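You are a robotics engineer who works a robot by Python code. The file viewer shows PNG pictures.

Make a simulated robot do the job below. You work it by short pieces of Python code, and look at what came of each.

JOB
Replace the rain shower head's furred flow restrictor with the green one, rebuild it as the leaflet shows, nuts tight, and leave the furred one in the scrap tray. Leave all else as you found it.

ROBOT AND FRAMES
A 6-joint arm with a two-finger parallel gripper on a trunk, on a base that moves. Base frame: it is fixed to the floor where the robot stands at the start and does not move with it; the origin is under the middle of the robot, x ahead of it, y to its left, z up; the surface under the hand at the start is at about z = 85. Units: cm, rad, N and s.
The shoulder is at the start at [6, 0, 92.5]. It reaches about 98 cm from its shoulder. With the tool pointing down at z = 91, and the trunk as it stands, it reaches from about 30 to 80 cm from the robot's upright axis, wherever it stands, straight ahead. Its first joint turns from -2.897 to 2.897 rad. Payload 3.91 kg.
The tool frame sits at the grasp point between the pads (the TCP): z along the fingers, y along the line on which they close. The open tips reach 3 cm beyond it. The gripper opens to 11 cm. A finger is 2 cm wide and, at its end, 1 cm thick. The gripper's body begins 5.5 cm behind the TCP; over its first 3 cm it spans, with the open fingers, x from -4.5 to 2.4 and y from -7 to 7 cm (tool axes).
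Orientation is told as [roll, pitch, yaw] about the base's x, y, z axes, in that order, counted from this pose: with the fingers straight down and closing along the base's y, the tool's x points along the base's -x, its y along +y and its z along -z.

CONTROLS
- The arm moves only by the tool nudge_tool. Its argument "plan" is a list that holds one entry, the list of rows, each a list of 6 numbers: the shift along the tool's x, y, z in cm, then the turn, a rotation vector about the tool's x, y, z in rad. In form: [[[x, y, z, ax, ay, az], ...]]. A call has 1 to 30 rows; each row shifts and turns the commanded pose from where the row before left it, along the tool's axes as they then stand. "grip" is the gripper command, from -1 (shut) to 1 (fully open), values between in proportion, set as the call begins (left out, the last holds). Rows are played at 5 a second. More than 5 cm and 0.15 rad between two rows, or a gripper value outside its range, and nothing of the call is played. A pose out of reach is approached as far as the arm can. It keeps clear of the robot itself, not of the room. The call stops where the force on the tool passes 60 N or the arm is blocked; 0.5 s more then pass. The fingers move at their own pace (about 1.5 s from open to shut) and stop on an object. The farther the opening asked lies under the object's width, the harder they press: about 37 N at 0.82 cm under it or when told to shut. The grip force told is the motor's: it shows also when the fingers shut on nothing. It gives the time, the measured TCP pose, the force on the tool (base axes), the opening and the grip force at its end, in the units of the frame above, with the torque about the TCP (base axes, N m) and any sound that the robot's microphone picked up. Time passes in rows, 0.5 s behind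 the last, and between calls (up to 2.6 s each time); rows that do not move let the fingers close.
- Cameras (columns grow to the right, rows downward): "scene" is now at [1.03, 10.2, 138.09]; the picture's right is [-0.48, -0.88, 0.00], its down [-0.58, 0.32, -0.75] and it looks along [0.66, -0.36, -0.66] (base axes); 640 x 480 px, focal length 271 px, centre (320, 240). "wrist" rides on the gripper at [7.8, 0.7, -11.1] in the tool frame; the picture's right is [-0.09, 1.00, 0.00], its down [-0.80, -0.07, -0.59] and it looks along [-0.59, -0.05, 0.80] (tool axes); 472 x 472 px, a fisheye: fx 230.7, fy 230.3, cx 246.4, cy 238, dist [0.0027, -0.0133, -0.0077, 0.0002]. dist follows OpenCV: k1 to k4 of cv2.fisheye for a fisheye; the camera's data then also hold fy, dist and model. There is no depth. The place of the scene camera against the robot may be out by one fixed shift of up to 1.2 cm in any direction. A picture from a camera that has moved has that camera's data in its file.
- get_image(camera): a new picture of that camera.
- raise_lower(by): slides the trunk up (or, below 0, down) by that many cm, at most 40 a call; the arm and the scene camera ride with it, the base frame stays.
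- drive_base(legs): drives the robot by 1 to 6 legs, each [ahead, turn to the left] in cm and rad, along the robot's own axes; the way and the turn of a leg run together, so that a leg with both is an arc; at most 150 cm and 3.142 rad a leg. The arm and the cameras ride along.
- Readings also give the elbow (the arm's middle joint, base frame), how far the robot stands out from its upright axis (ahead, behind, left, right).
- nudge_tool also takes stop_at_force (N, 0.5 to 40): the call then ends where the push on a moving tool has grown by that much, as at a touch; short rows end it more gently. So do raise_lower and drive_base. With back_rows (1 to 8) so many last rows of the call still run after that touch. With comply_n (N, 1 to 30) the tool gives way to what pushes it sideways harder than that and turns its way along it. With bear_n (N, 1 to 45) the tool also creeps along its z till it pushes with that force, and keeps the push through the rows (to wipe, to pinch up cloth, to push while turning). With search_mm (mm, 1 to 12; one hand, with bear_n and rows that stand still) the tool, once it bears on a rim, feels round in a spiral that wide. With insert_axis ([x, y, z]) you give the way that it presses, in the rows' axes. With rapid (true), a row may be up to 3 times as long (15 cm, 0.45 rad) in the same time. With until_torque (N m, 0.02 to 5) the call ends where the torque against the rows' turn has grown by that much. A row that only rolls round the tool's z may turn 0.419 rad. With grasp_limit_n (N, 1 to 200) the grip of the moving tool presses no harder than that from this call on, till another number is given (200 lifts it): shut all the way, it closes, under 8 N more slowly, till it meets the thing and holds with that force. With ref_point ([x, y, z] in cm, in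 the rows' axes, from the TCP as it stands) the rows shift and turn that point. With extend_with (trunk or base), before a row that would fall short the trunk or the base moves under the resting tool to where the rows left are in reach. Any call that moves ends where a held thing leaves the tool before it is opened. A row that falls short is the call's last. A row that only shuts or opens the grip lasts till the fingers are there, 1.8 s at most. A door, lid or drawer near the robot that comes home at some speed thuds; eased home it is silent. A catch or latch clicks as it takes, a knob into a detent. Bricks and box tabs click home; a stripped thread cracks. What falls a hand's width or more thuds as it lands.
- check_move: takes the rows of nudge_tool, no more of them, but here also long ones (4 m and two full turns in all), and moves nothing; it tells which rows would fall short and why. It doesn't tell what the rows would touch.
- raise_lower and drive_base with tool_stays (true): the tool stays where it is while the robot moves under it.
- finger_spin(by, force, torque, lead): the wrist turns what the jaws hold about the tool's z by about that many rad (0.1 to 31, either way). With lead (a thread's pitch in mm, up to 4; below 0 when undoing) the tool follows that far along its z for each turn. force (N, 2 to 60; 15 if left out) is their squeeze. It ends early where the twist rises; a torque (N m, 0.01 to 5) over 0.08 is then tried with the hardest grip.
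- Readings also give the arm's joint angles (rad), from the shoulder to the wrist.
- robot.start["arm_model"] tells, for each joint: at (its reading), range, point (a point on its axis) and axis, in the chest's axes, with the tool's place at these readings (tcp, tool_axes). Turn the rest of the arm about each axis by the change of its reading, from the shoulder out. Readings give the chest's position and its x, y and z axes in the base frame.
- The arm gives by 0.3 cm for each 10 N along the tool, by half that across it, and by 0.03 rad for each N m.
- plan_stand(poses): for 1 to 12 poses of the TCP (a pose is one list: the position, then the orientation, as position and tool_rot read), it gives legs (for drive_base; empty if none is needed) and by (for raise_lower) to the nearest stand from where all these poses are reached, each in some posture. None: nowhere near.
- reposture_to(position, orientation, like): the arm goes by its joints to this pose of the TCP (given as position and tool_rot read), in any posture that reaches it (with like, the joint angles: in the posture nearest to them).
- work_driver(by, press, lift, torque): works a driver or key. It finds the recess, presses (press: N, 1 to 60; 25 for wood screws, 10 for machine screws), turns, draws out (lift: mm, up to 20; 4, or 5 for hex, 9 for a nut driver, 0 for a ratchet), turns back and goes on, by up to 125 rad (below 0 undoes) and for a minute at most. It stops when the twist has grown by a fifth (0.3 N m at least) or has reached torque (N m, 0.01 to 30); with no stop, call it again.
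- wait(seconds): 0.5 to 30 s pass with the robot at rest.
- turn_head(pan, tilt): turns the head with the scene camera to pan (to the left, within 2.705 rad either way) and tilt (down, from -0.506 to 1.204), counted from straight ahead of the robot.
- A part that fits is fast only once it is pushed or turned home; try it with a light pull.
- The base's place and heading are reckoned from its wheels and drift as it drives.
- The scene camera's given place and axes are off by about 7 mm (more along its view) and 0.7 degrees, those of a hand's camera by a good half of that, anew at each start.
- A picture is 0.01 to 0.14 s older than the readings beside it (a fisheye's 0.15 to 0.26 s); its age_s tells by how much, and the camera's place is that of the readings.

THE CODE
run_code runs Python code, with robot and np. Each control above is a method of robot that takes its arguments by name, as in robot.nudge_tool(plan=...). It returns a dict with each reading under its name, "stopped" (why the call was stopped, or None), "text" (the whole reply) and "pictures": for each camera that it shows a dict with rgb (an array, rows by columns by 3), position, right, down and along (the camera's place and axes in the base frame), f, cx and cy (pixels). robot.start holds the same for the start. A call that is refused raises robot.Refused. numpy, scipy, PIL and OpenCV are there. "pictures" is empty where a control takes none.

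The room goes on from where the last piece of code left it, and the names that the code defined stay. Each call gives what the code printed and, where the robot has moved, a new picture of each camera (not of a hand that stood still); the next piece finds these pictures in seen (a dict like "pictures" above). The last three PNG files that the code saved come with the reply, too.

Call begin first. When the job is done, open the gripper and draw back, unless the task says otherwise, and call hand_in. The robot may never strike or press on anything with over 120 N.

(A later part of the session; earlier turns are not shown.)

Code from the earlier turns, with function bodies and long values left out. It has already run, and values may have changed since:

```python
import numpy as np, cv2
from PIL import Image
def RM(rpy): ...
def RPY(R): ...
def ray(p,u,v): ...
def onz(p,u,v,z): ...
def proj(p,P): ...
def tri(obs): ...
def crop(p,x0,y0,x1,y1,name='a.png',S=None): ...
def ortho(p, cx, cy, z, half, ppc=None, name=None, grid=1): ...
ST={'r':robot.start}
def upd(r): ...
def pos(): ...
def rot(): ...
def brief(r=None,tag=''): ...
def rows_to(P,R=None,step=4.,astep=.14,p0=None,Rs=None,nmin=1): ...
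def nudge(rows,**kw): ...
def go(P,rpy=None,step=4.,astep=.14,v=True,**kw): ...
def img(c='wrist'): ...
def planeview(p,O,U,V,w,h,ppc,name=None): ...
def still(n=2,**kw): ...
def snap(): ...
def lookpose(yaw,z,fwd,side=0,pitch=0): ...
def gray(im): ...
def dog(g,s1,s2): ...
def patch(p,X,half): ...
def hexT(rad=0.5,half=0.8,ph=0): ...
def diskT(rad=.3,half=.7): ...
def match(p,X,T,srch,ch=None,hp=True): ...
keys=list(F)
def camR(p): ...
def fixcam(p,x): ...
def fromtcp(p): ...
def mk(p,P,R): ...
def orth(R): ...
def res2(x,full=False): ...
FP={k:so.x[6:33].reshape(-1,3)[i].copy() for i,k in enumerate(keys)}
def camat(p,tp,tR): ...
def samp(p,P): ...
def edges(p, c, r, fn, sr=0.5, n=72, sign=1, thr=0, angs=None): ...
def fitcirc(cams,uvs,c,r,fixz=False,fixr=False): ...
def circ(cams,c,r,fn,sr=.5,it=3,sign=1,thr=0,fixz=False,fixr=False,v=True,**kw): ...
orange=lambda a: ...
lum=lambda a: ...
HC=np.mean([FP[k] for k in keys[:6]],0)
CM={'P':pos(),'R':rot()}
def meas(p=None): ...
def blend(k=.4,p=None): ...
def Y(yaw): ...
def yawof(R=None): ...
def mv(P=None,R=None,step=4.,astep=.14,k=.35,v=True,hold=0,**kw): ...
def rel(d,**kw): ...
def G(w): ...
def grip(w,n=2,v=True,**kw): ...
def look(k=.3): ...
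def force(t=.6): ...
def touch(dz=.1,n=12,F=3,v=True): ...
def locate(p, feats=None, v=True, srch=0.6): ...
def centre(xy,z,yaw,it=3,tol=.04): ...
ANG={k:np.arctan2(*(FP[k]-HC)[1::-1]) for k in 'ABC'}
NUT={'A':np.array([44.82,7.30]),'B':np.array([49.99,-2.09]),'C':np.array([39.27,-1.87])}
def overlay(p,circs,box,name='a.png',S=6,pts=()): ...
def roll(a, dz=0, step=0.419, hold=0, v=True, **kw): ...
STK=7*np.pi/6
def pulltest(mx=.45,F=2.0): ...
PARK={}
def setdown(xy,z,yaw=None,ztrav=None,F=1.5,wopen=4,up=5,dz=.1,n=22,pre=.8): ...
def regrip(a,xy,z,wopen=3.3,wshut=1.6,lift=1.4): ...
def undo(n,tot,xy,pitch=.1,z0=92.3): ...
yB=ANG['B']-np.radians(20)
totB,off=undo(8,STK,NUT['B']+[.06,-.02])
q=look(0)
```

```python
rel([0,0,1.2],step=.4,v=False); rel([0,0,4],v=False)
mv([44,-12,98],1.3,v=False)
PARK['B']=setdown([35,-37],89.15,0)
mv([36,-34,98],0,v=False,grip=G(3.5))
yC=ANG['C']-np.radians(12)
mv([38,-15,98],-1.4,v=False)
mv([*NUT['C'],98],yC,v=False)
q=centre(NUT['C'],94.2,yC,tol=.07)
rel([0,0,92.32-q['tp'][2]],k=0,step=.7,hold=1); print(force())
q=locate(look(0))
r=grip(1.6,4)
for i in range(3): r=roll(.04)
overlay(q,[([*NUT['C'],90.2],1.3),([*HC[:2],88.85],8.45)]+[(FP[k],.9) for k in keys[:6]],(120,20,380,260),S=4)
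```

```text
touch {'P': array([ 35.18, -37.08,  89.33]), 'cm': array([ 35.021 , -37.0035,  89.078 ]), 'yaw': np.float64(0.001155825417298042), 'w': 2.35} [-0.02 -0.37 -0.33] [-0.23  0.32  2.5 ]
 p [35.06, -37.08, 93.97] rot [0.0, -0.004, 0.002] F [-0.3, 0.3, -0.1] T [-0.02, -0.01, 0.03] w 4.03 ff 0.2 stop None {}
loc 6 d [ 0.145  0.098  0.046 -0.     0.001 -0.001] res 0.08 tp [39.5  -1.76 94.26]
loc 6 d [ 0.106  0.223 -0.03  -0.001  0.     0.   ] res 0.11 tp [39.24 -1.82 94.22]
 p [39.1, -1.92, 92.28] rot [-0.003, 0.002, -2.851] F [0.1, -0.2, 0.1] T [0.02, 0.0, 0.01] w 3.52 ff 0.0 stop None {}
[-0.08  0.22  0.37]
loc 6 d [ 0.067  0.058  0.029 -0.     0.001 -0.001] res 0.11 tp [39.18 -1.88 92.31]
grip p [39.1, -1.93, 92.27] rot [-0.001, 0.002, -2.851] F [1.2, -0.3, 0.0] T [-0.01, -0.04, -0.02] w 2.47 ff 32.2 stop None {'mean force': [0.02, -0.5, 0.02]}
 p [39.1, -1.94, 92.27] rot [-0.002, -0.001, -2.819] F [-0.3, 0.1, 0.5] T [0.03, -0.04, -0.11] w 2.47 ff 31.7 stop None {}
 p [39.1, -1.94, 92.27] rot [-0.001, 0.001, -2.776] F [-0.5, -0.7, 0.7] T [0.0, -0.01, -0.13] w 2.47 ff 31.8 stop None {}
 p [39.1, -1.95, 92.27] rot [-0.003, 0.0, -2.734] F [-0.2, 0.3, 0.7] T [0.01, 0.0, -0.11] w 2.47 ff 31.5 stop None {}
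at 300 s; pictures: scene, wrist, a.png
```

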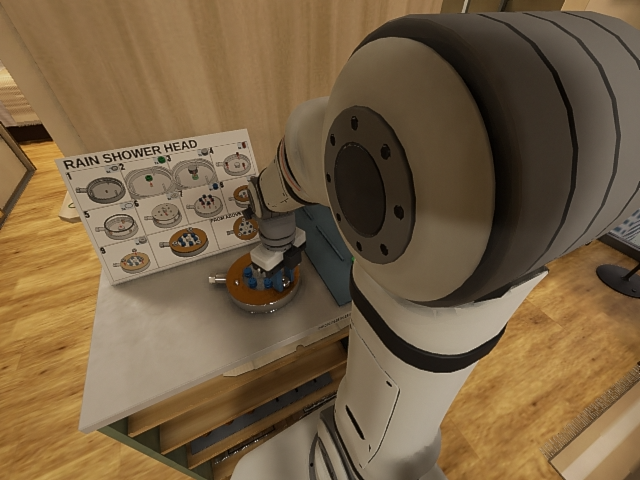

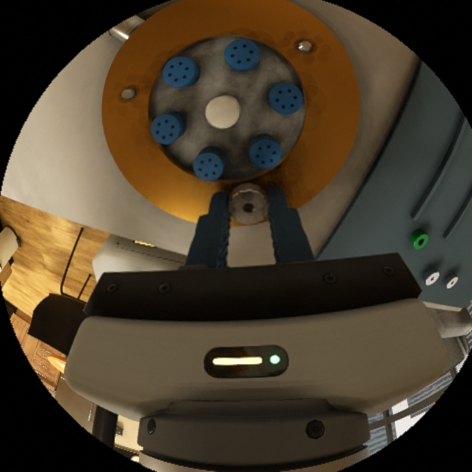

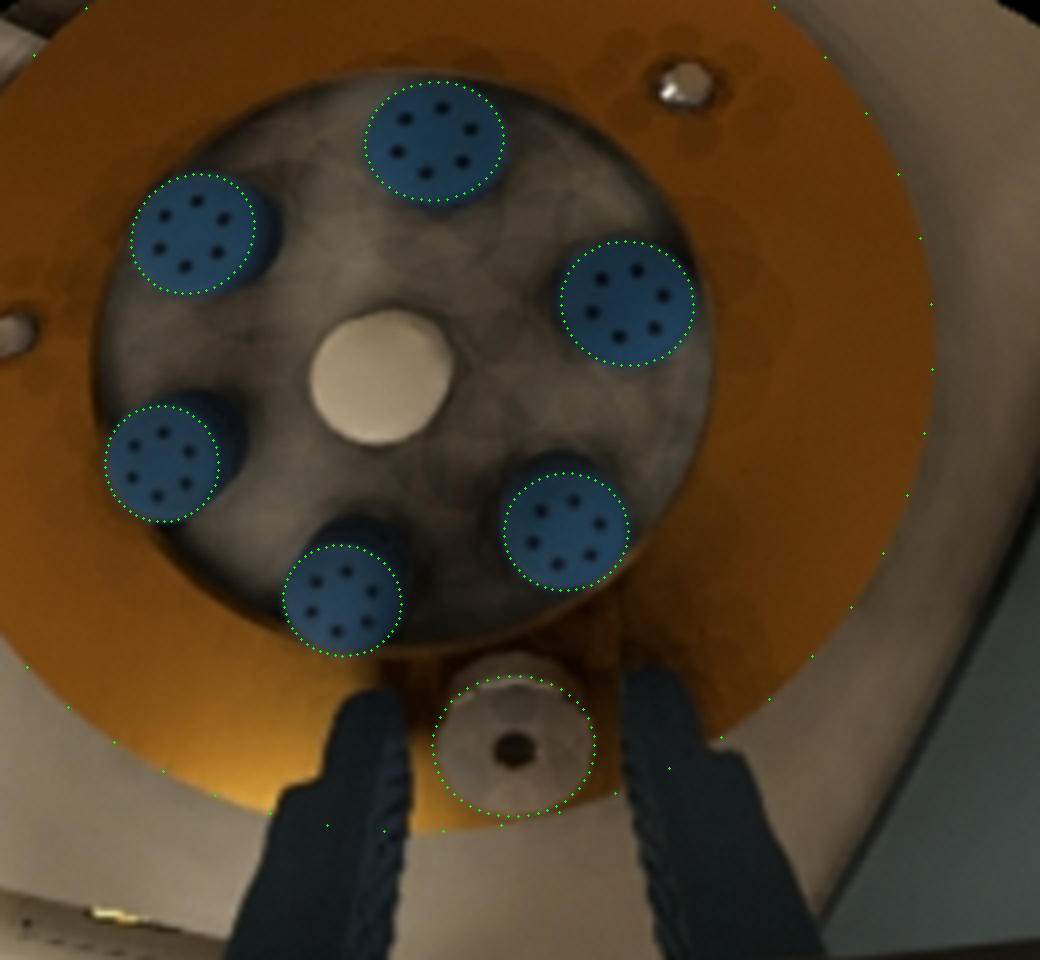

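```python
roll(.5); r=roll(STK-.62,dz=.05,step=.35); print(force())
totC,off=undo(8,STK,NUT['C']+[-.06,-.04]); print(off)
if off:
    rel([0,0,1.2],step=.4,v=False); rel([0,0,4],v=False)
    PARK['C']=setdown([35,-44],89.2,0)
    mv([38,-35,99],0,v=False,grip=1); N1=look()
    V2=[]
    for a in [(0,97,5,0),(1.2,96,3,0),(-1.2,96,3,0),(0,97,2,0,-0.45)]:
        P,R=lookpose(*a); mv(P,R,v=False,hold=1); V2.append(locate(look()))
    Image.fromarray(np.vstack([np.hstack([ortho(V2[i*2+j],*HC[:2],88.85,9.5,ppc=36,grid=0) for j in range(2)]) for i in range(2)])).save('a.png')
    crop(N1,100,40,400,260,'b.png',S=4)
```

```text
p [39.1, -1.99, 92.29] rot [-0.002, 0.001, -2.234] F [3.6, -1.5, -0.4] T [0.0, 0.01, -0.06] w 2.47 ff 32.1 stop None {}
 p [39.27, -1.8, 92.17] rot [0.0, -0.004, 0.815] F [6.3, 2.4, -0.3] T [0.25, -0.06, -0.01] w 2.47 ff 31.7 stop None {}
[6.73 2.48 0.17]
turns 1.17 w 2.32 2.34 z 92.42 [39.22 -1.98 92.41] f [-2.23 -3.46 -3.27] [-5.9]
turns 1.75 w 2.44 2.44 z 92.48 [39.26 -1.89 92.49] f [-0.77  0.27 -2.16] [-6.8]
turns 2.33 w 2.44 2.44 z 92.53 [39.11 -2.06 92.61] f [3.83 1.2  0.69] [-2.3]
turns 2.92 w 2.34 2.34 z 92.59 [39.25 -1.91 92.58] f [3.83 1.44 0.07] [-3.9]
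turns 3.50 w 2.47 2.47 z 92.65 [39.25 -1.91 92.56] f [ 1.29 -4.86  0.12] [-2.4]
turns 4.08 w 2.46 2.46 z 93.16 [39.24 -1.89 93.17] f [ 0.29  0.14 -0.41] [-0.5, -0.4, -0.7, -0.4, -0.3]
True
touch {'P': array([ 35.07, -44.19,  89.1 ]), 'cm': array([ 35.007 , -44.0245,  88.986 ]), 'yaw': np.float64(0.0029008282751148574), 'w': 2.46} [-0.48  0.13 -0.56] [-0.11  0.53  3.11]
 p [35.08, -43.91, 94.01] rot [-0.004, -0.002, 0.004] F [-0.7, 0.3, -0.3] T [-0.02, 0.03, -0.03] w 3.96 ff 0.0 stop None {}
loc 6 d [-0.004 -0.087 -0.031 -0.    -0.     0.001] res 0.04 tp [49.    1.17 97.05]
loc 6 d [ 0.089  0.065 -0.156  0.001  0.001 -0.006] res 0.1 tp [45.18  3.95 95.95]
loc 6 d [-0.035  0.078 -0.171 -0.    -0.     0.001] res 0.07 tp [45.16 -1.51 95.96]
loc 6 d [-0.06   0.021 -0.039  0.    -0.001 -0.002] res 0.04 tp [45.86  1.19 96.93]
at 407 s; pictures: scene, wrist, a.png, b.png
```

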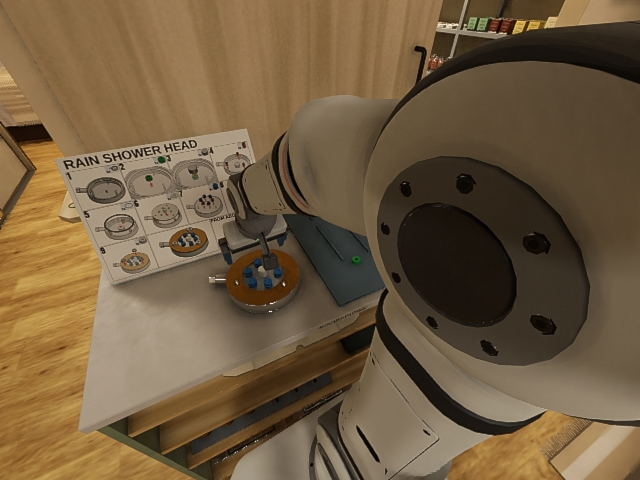

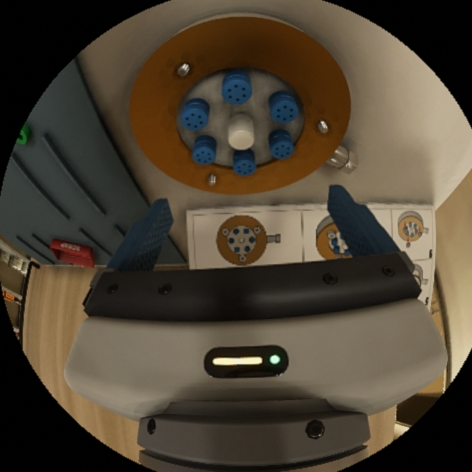

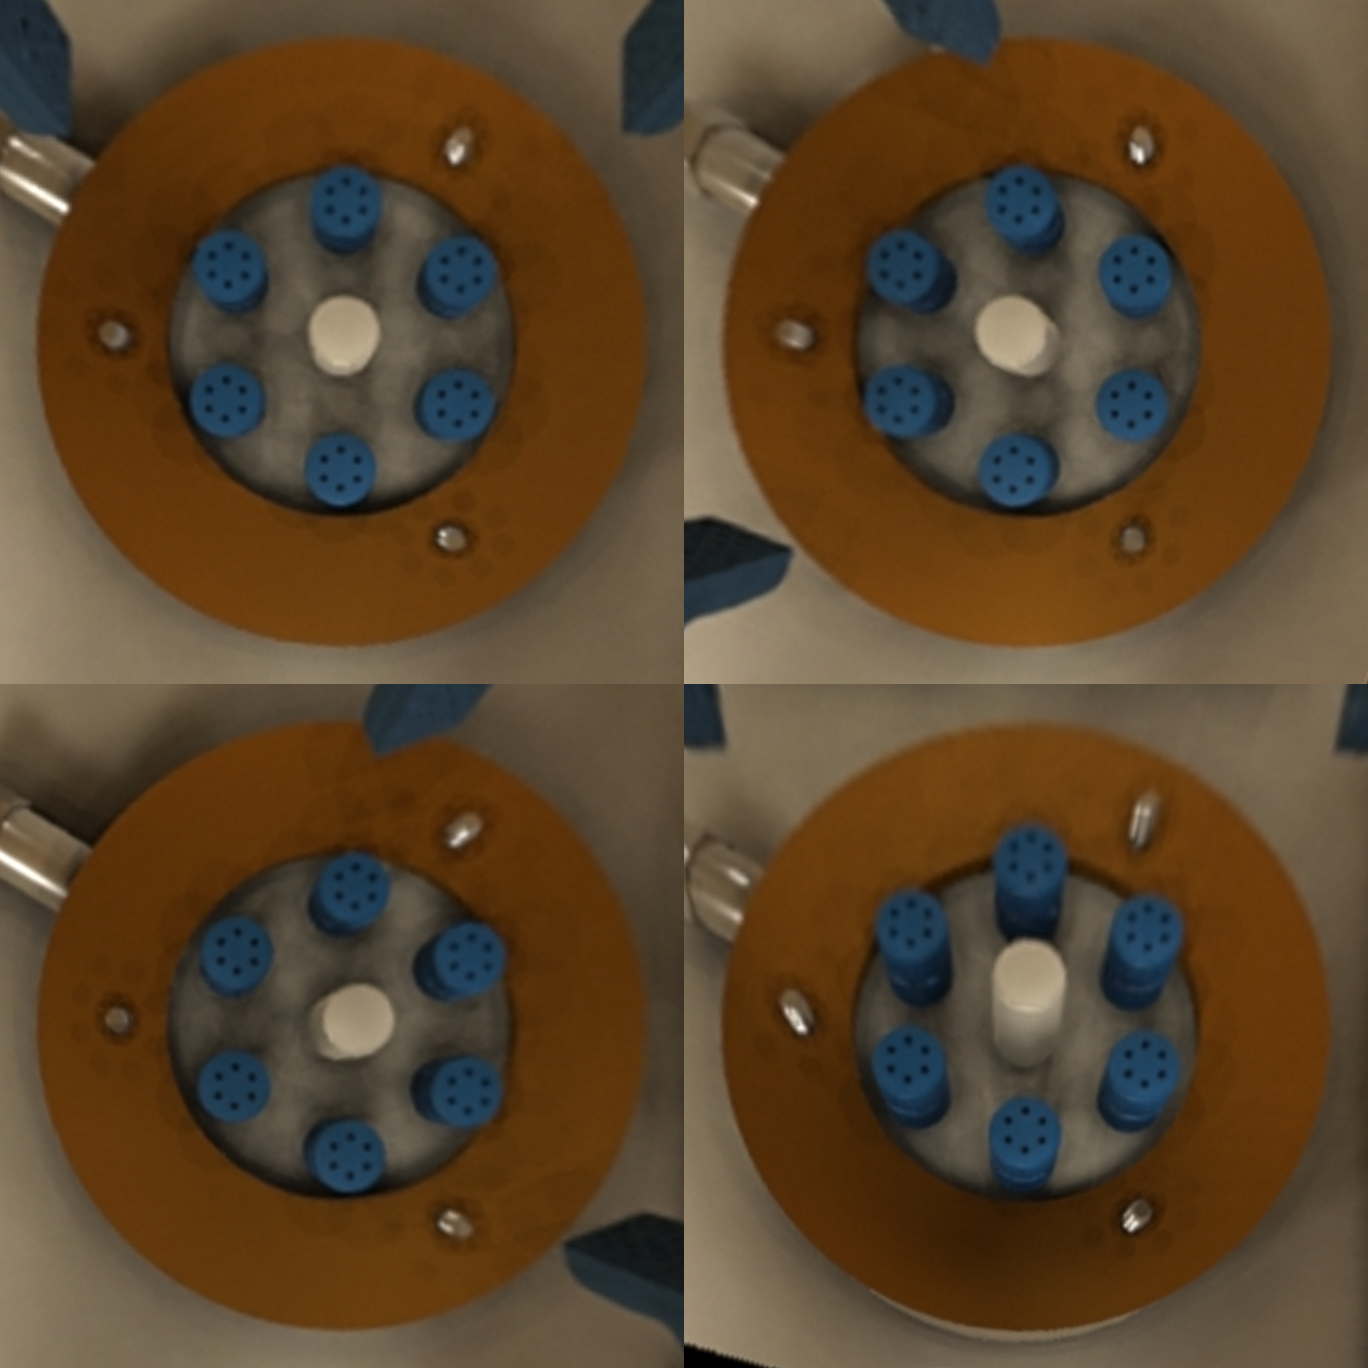

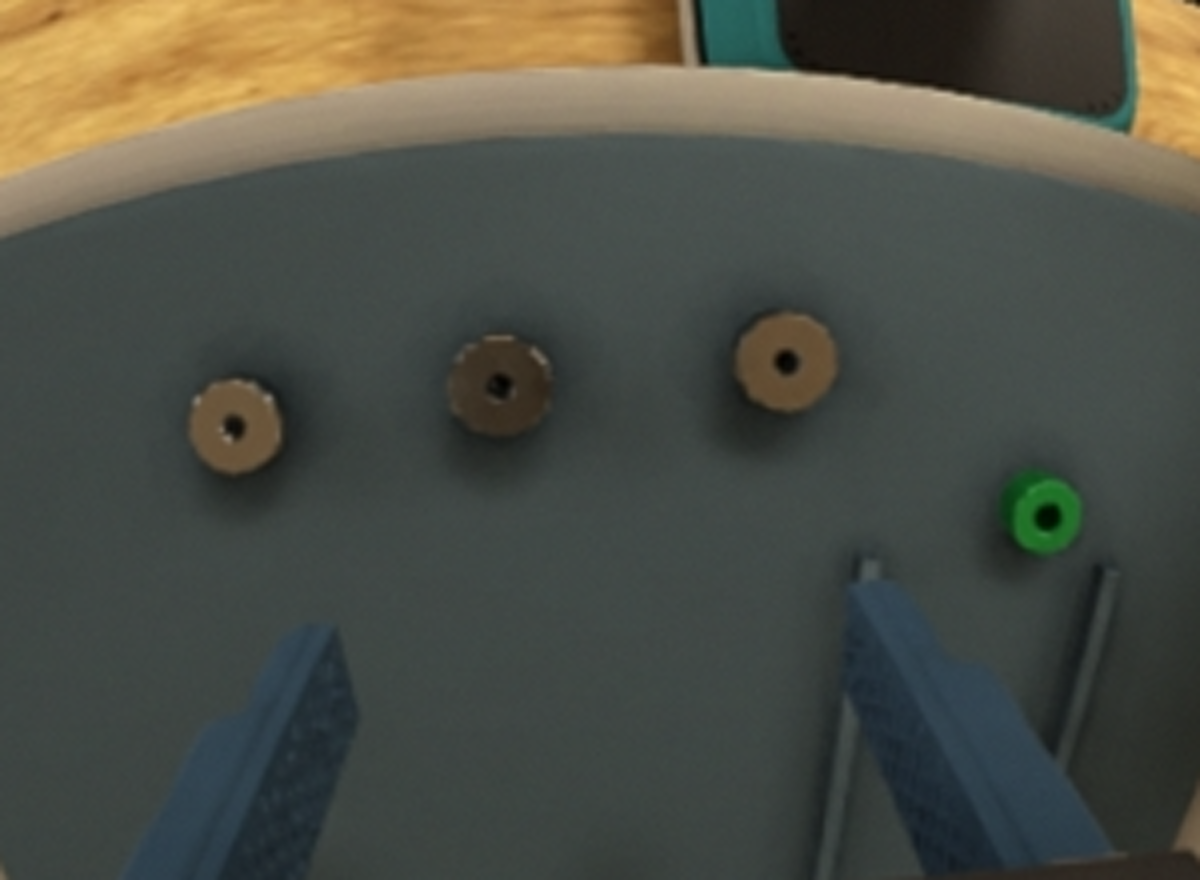

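```python
yK=ANG['C']+np.pi
KN=np.array([44.70,1.09])
mv([*KN,97],yK,v=False,grip=G(2.6))
q=centre(KN,94.3,yK,tol=.05,it=4)
rel([0,0,93.2-q['tp'][2]],k=0,step=.5,hold=1); print(force()); q=locate(look(0))
rel([*(KN-q['tp'][:2])*.7,92.15-q['tp'][2]],k=0,step=.5,hold=1); print(force())
q=locate(look(0))
overlay(q,[([*KN,90.58],.9),([*HC[:2],88.85],8.45)]+[(FP[k],.9) for k in keys[:6]],(110,40,390,280),S=4)
```

```text
loc 4 d [ 0.169 -0.007  0.188  0.     0.    -0.   ] res 0.09 tp [44.72  1.13 94.47]
 p [44.77, 1.06, 92.92] rot [0.0, 0.002, 0.499] F [-0.1, -0.6, 0.0] T [0.0, -0.01, -0.02] w 2.63 ff 0.1 stop None {}
[ 0.27 -0.03 -0.15]
loc 4 d [-0.01   0.034  0.013 -0.     0.001 -0.001] res 0.09 tp [44.74  1.11 92.93]
 p [44.67, 1.03, 92.25] rot [0.0, 0.004, 0.499] F [0.3, -0.3, 0.4] T [0.01, 0.0, 0.02] w 2.63 ff 0.1 stop None {}
[ 0.37  0.59 -0.04]
loc 4 d [ 0.039  0.038 -0.037 -0.     0.001  0.   ] res 0.11 tp [44.76  1.1  92.18]
at 412 s; pictures: scene, wrist, a.png
```

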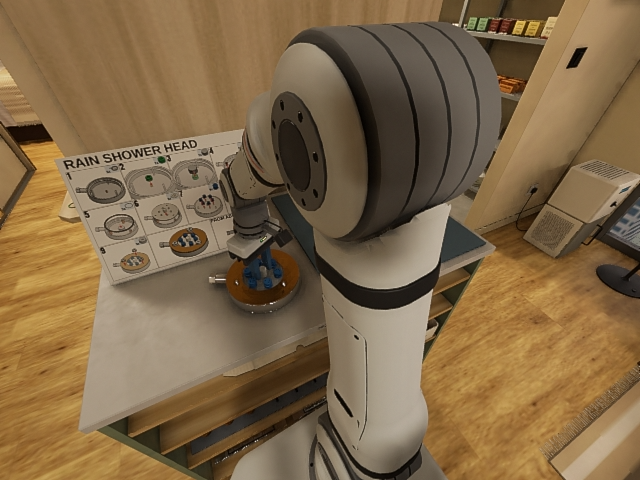

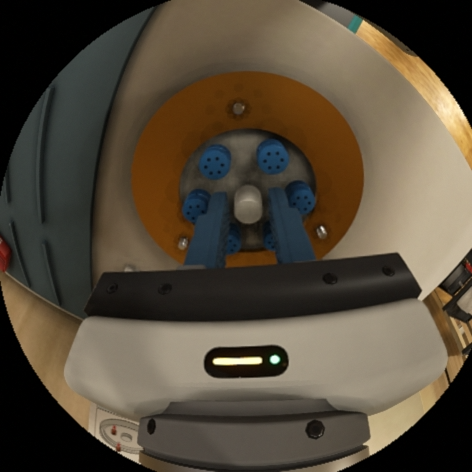

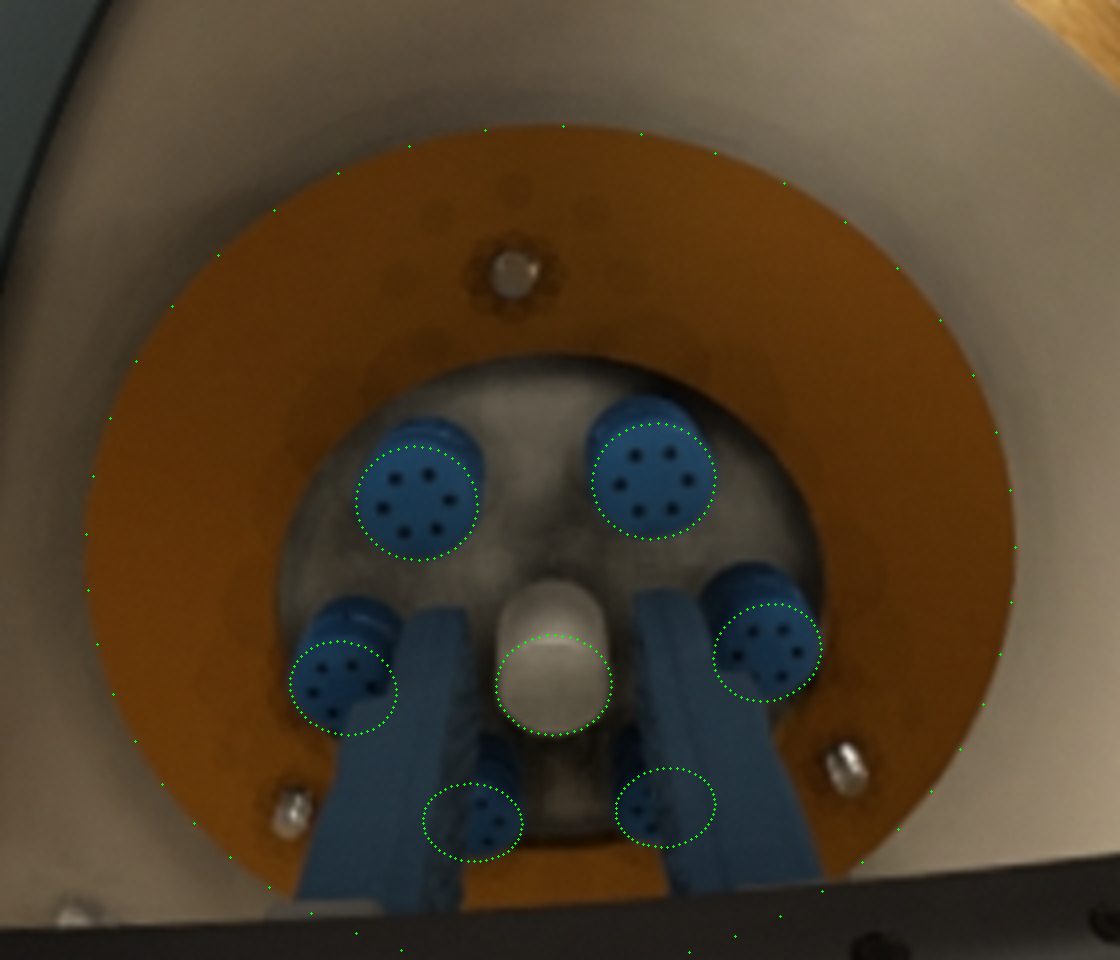

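```python
r=grip(0.6,4); print(force())
K0=look(0); K0l=locate(K0); K0pos=pos(); K0cm=CM['P'].copy(); K0rot=rot()
for i in range(12):
    rel([0,0,.15 if i<8 else .3],k=0,v=False); f=force(); print(CM['P'].round(2),pos(),f,ST['r']['torque'])
    if f[2]<-9: break
K1=look(0); crop(K1,110,40,390,280,'a.png',S=4)
```

```text
grip p [44.67, 1.02, 92.25] rot [0.0, 0.0, 0.502] F [1.1, -0.9, 0.4] T [-0.09, 0.1, 0.04] w 1.69 ff 37.2 stop None {'mean force': [0.08, -0.28, 0.33]}
[ 0.24 -0.26  0.29]
loc 4 d [ 0.038  0.041 -0.043  0.     0.     0.001] res 0.05 tp [44.77  1.1  92.16]
[44.6   1.08 92.39] [44.66  1.03 92.25] [ 0.03 -0.17 -2.46] [-0.2, 0.06, -0.07]
[44.6   1.08 92.54] [44.7   1.03 92.29] [-0.31  0.31 -7.52] [-0.03, -0.01, 0.0]
[44.6   1.08 92.69] [44.63  1.08 92.26] [-0.23  0.   -7.54] [0.03, 0.02, 0.0]
[44.6   1.08 92.84] [44.78  1.18 92.55] [ 0.14  0.16 -7.44] [0.02, 0.02, 0.01]
[44.6   1.08 92.99] [44.64  1.16 92.7 ] [ 0.43 -0.23 -7.79] [0.0, -0.02, -0.02]
[44.6   1.08 93.14] [44.69  1.21 92.86] [ 0.01  0.11 -7.33] [0.04, -0.05, 0.0]
[44.6   1.08 93.29] [44.71  1.27 92.88] [-0.02  0.33 -7.79] [0.0, 0.01, -0.07]
[44.6   1.08 93.44] [44.72  1.28 93.13] [ 0.41 -0.78 -7.5 ] [-0.02, -0.02, -0.01]
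[44.6   1.08 93.74] [44.8   1.16 93.47] [ 0.16 -0.2  -7.58] [0.03, -0.02, 0.02]
[44.6   1.08 94.04] [44.74  1.17 94.06] [ 0.25  0.09 -7.4 ] [0.01, 0.0, -0.03]
[44.6   1.08 94.34] [44.66  1.21 94.26] [ 0.02 -0.24 -7.79] [0.01, -0.01, 0.02]
[44.6   1.08 94.64] [44.64  1.29 94.51] [ 0.08  0.35 -8.27] [0.01, 0.01, -0.03]
at 427 s; pictures: scene, wrist, a.png
```

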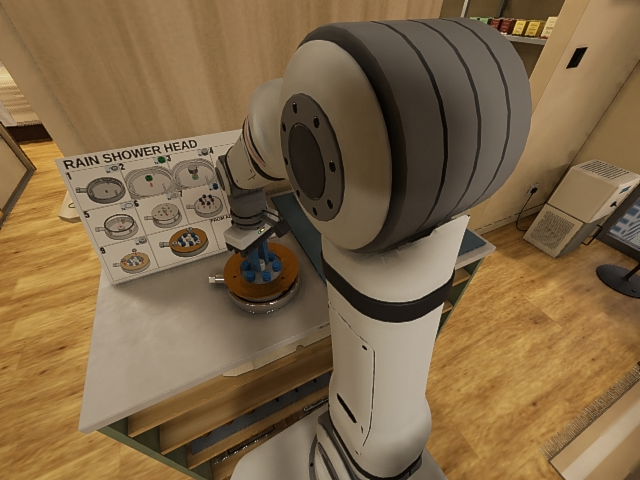

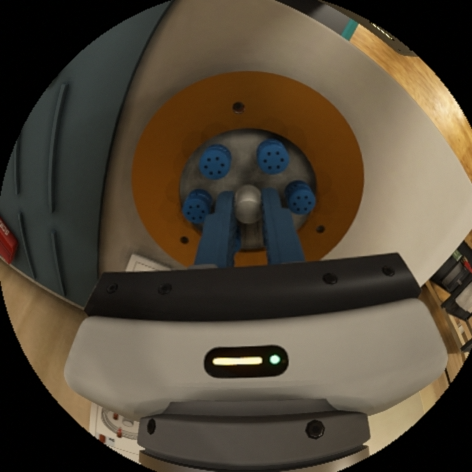

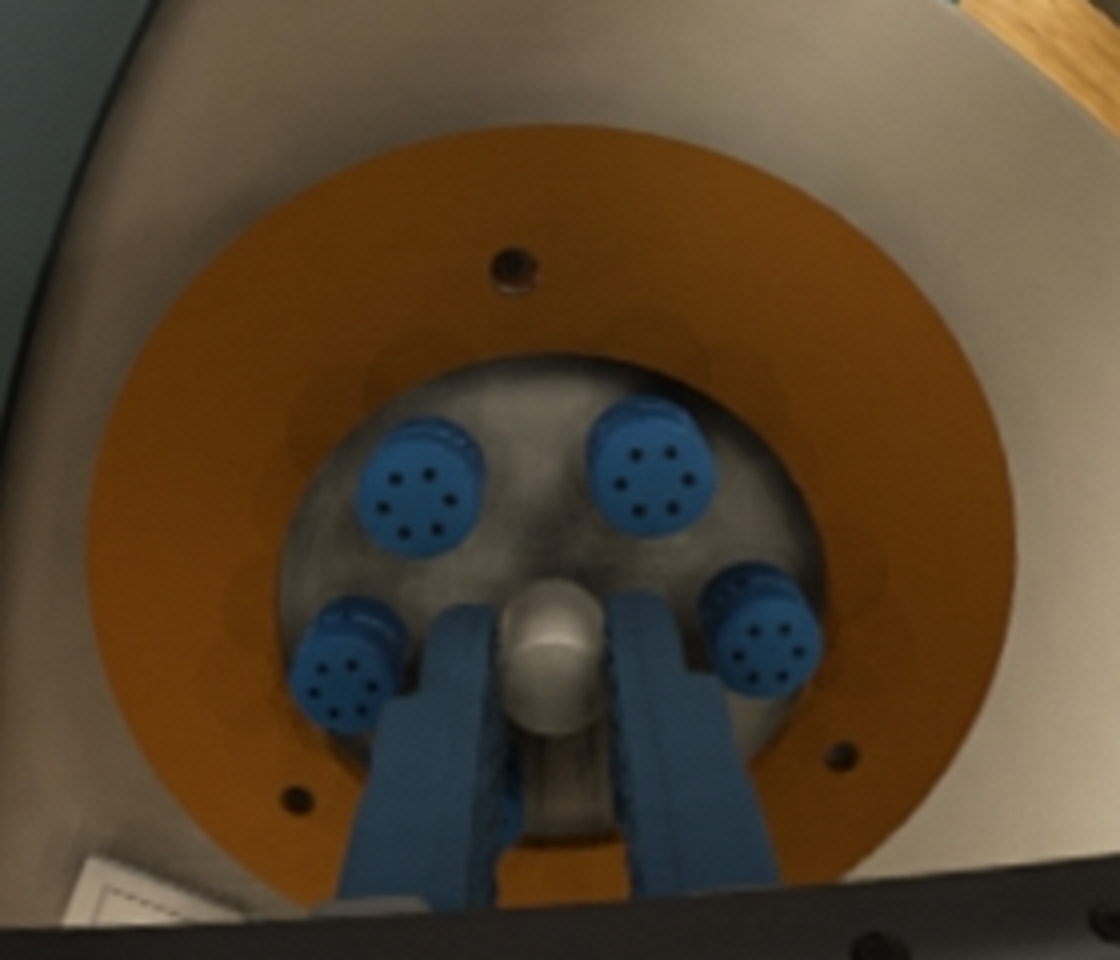

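```python
def smooth(P,vmax=1.0,k=.35,v=True,**kw):
    P=np.array(P,float); d=P-CM['P']; L=np.linalg.norm(d)
    n=int(min(30,max(3,np.ceil(L/vmax*1.5))))
    t=np.linspace(0,1,n+1); s_=t*t*(3-2*t); dl=CM['R'].T@d
    rows=[[*map(float,dl*(s_[i+1]-s_[i])),0,0,0] for i in range(n)]
    r=nudge(rows,**kw)
    if r['stopped']: blend(1)
    else:
        CM['P']=P
        if k: blend(k)
    if v or r['stopped']: brief(r)
    return r
smooth(CM['P']+[0,0,4.5],.6); print(force())
p=img('scene'); crop(p,190,200,340,330,'a.png',S=8)
```

```text
p [44.72, 1.09, 98.97] rot [0.0, 0.0, 0.499] F [0.1, 0.4, -7.9] T [-0.02, -0.02, -0.03] w 1.69 ff 37.0 stop None {}
[-0.08  0.25 -7.82]
at 431 s; pictures: scene, wrist, a.png
```

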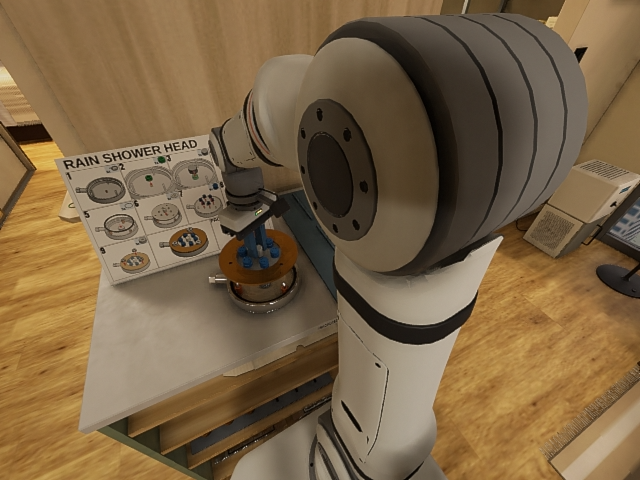

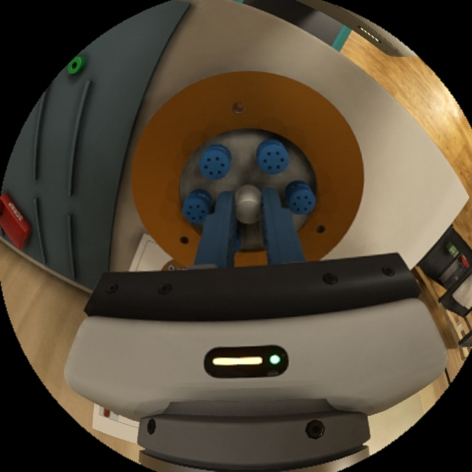

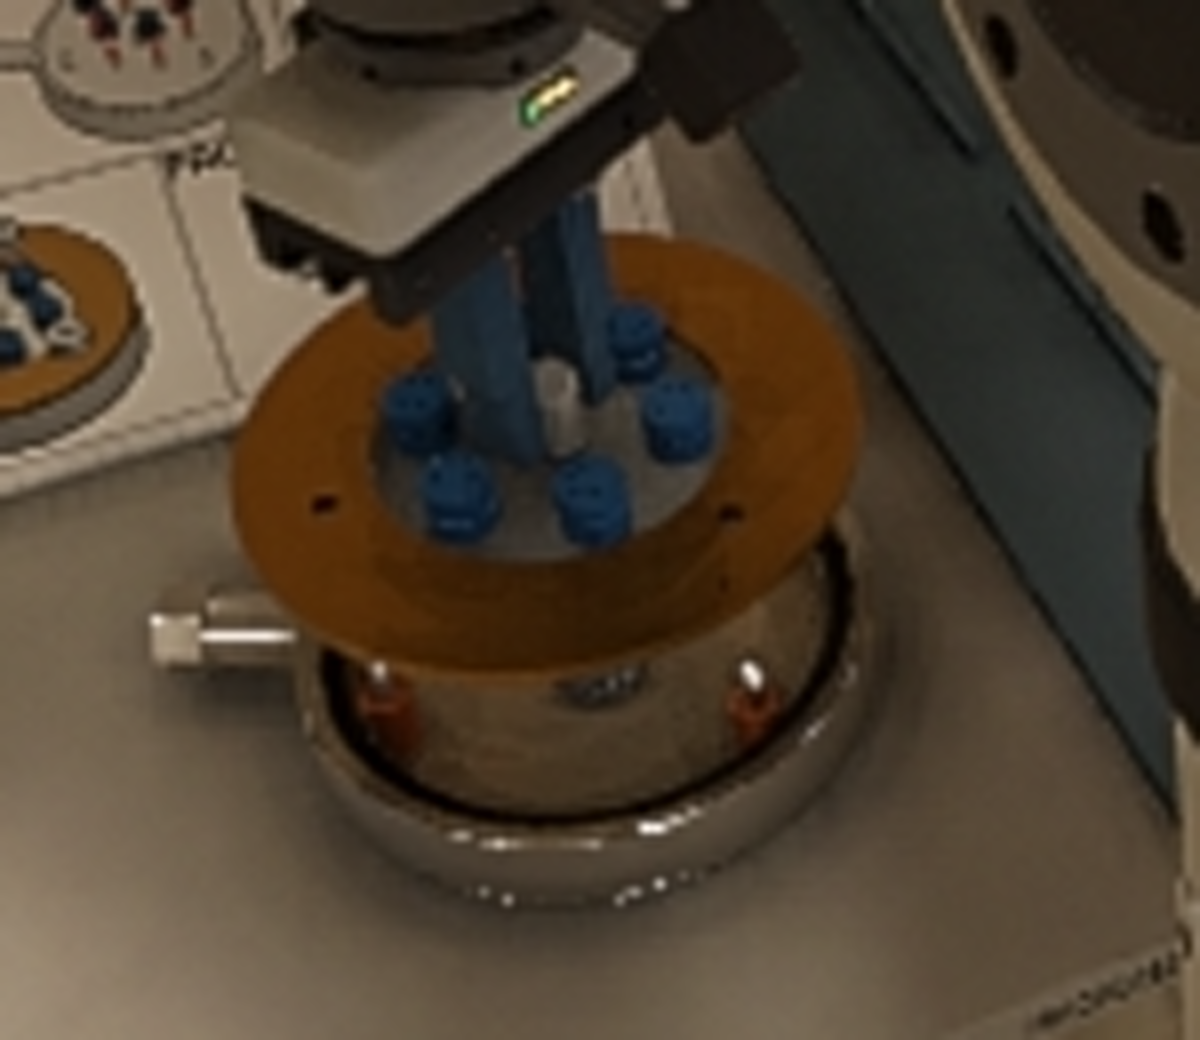

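```python
smooth([49,-41.5,98.5],2.0)
smooth([49,-41.5,91.3],.8)
f0=force(); print(f0)
for i in range(25):
    rel([0,0,-.12],k=0,v=False); f=force()
    if f[2]-f0[2]>1.5: print(CM['P'].round(2),pos(),f,ST['r']['torque'])
    if f[2]>-0.5: break
K2=look(0); crop(K2,110,40,390,280,'a.png',S=4)
```

```text
p [49.21, -41.41, 98.37] rot [0.002, 0.0, 0.501] F [0.7, 0.3, -6.8] T [-0.03, 0.0, 0.0] w 1.69 ff 37.3 stop None {}
 p [48.96, -41.37, 91.3] rot [0.002, 0.0, 0.499] F [-0.6, 0.4, -7.7] T [-0.04, 0.0, -0.01] w 1.69 ff 36.5 stop None {}
[ 0.06  0.19 -7.61]
[ 48.99 -41.45  89.98] [ 49.   -41.57  90.2 ] [-0.02  0.15 -5.28] [0.07, 0.07, -0.03]
[ 48.99 -41.45  89.86] [ 49.01 -41.57  90.2 ] [-0.27  0.43 -2.54] [0.04, -0.23, 0.03]
[ 48.99 -41.45  89.74] [ 49.01 -41.43  90.04] [ 1.49 -0.87  0.48] [-0.1, -0.15, 0.01]
at 456 s; pictures: scene, wrist, a.png
```

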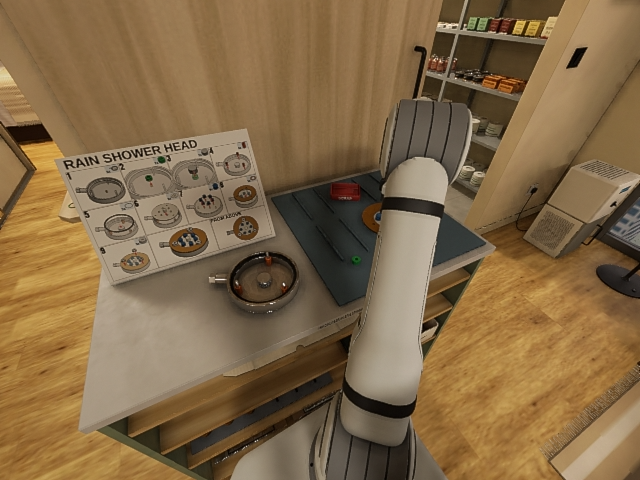

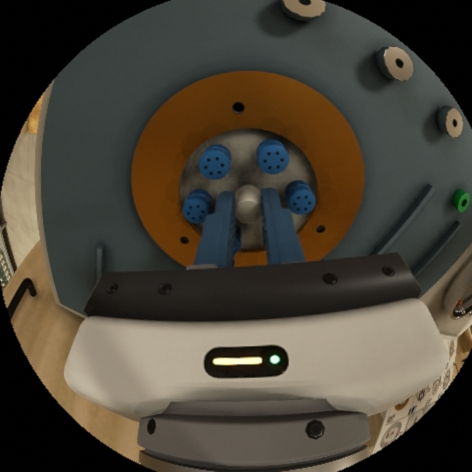

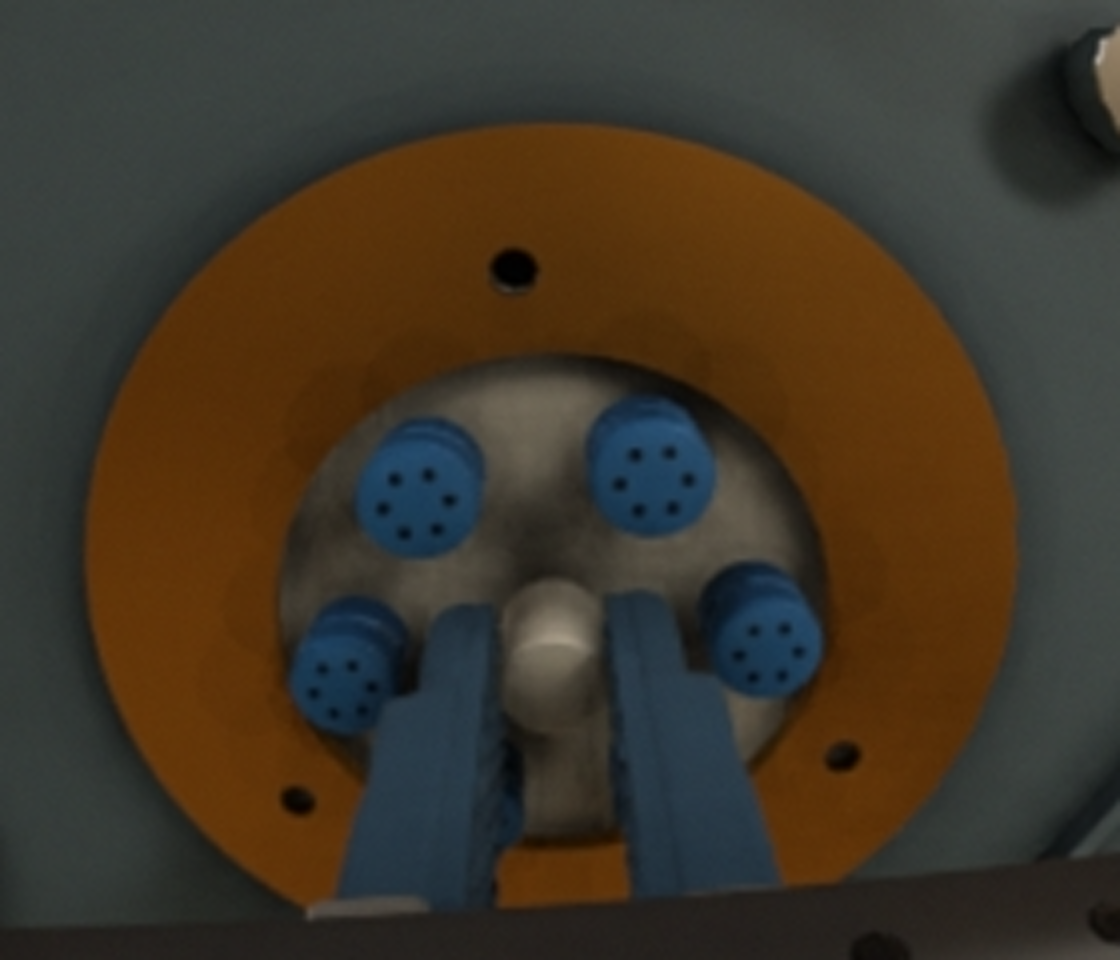

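```python
PARK['K']=dict(P=pos(),cm=CM['P'].copy(),R=rot(),q=K2)
grip(2.6,3); K3=look(0)
rel([0,0,2.5],step=.6,k=0,v=False); rel([0,0,6],v=False)
V3=[]
for i,a in enumerate([(0,97,6,0),(0,94.5,1,0),(1.3,95,3,0),(-1.3,95,3,0),(-2.3,95,3,0),(0,96,2,0,-0.5)]):
    P,R=lookpose(*a); 
    if i==0: mv([P[0],P[1],98.5],R,v=False,grip=1)
    mv(P,R,v=False,hold=1); V3.append(look())
Image.fromarray(np.vstack([np.hstack([ortho(V3[i*3+j],*HC[:2],87,9.5,ppc=28,grid=0) for j in range(3)]) for i in range(2)])).save('a.png')
crop(V3[5],110,0,390,230,'b.png',S=5)
```

```text
grip p [49.04, -41.45, 90.01] rot [0.0, 0.0, 0.501] F [-0.1, 0.1, -0.6] T [0.0, 0.0, 0.02] w 2.61 ff 0.0 stop None {'mean force': [-0.18, 0.16, -1.18]}
at 478 s; pictures: scene, wrist, a.png, b.png
```

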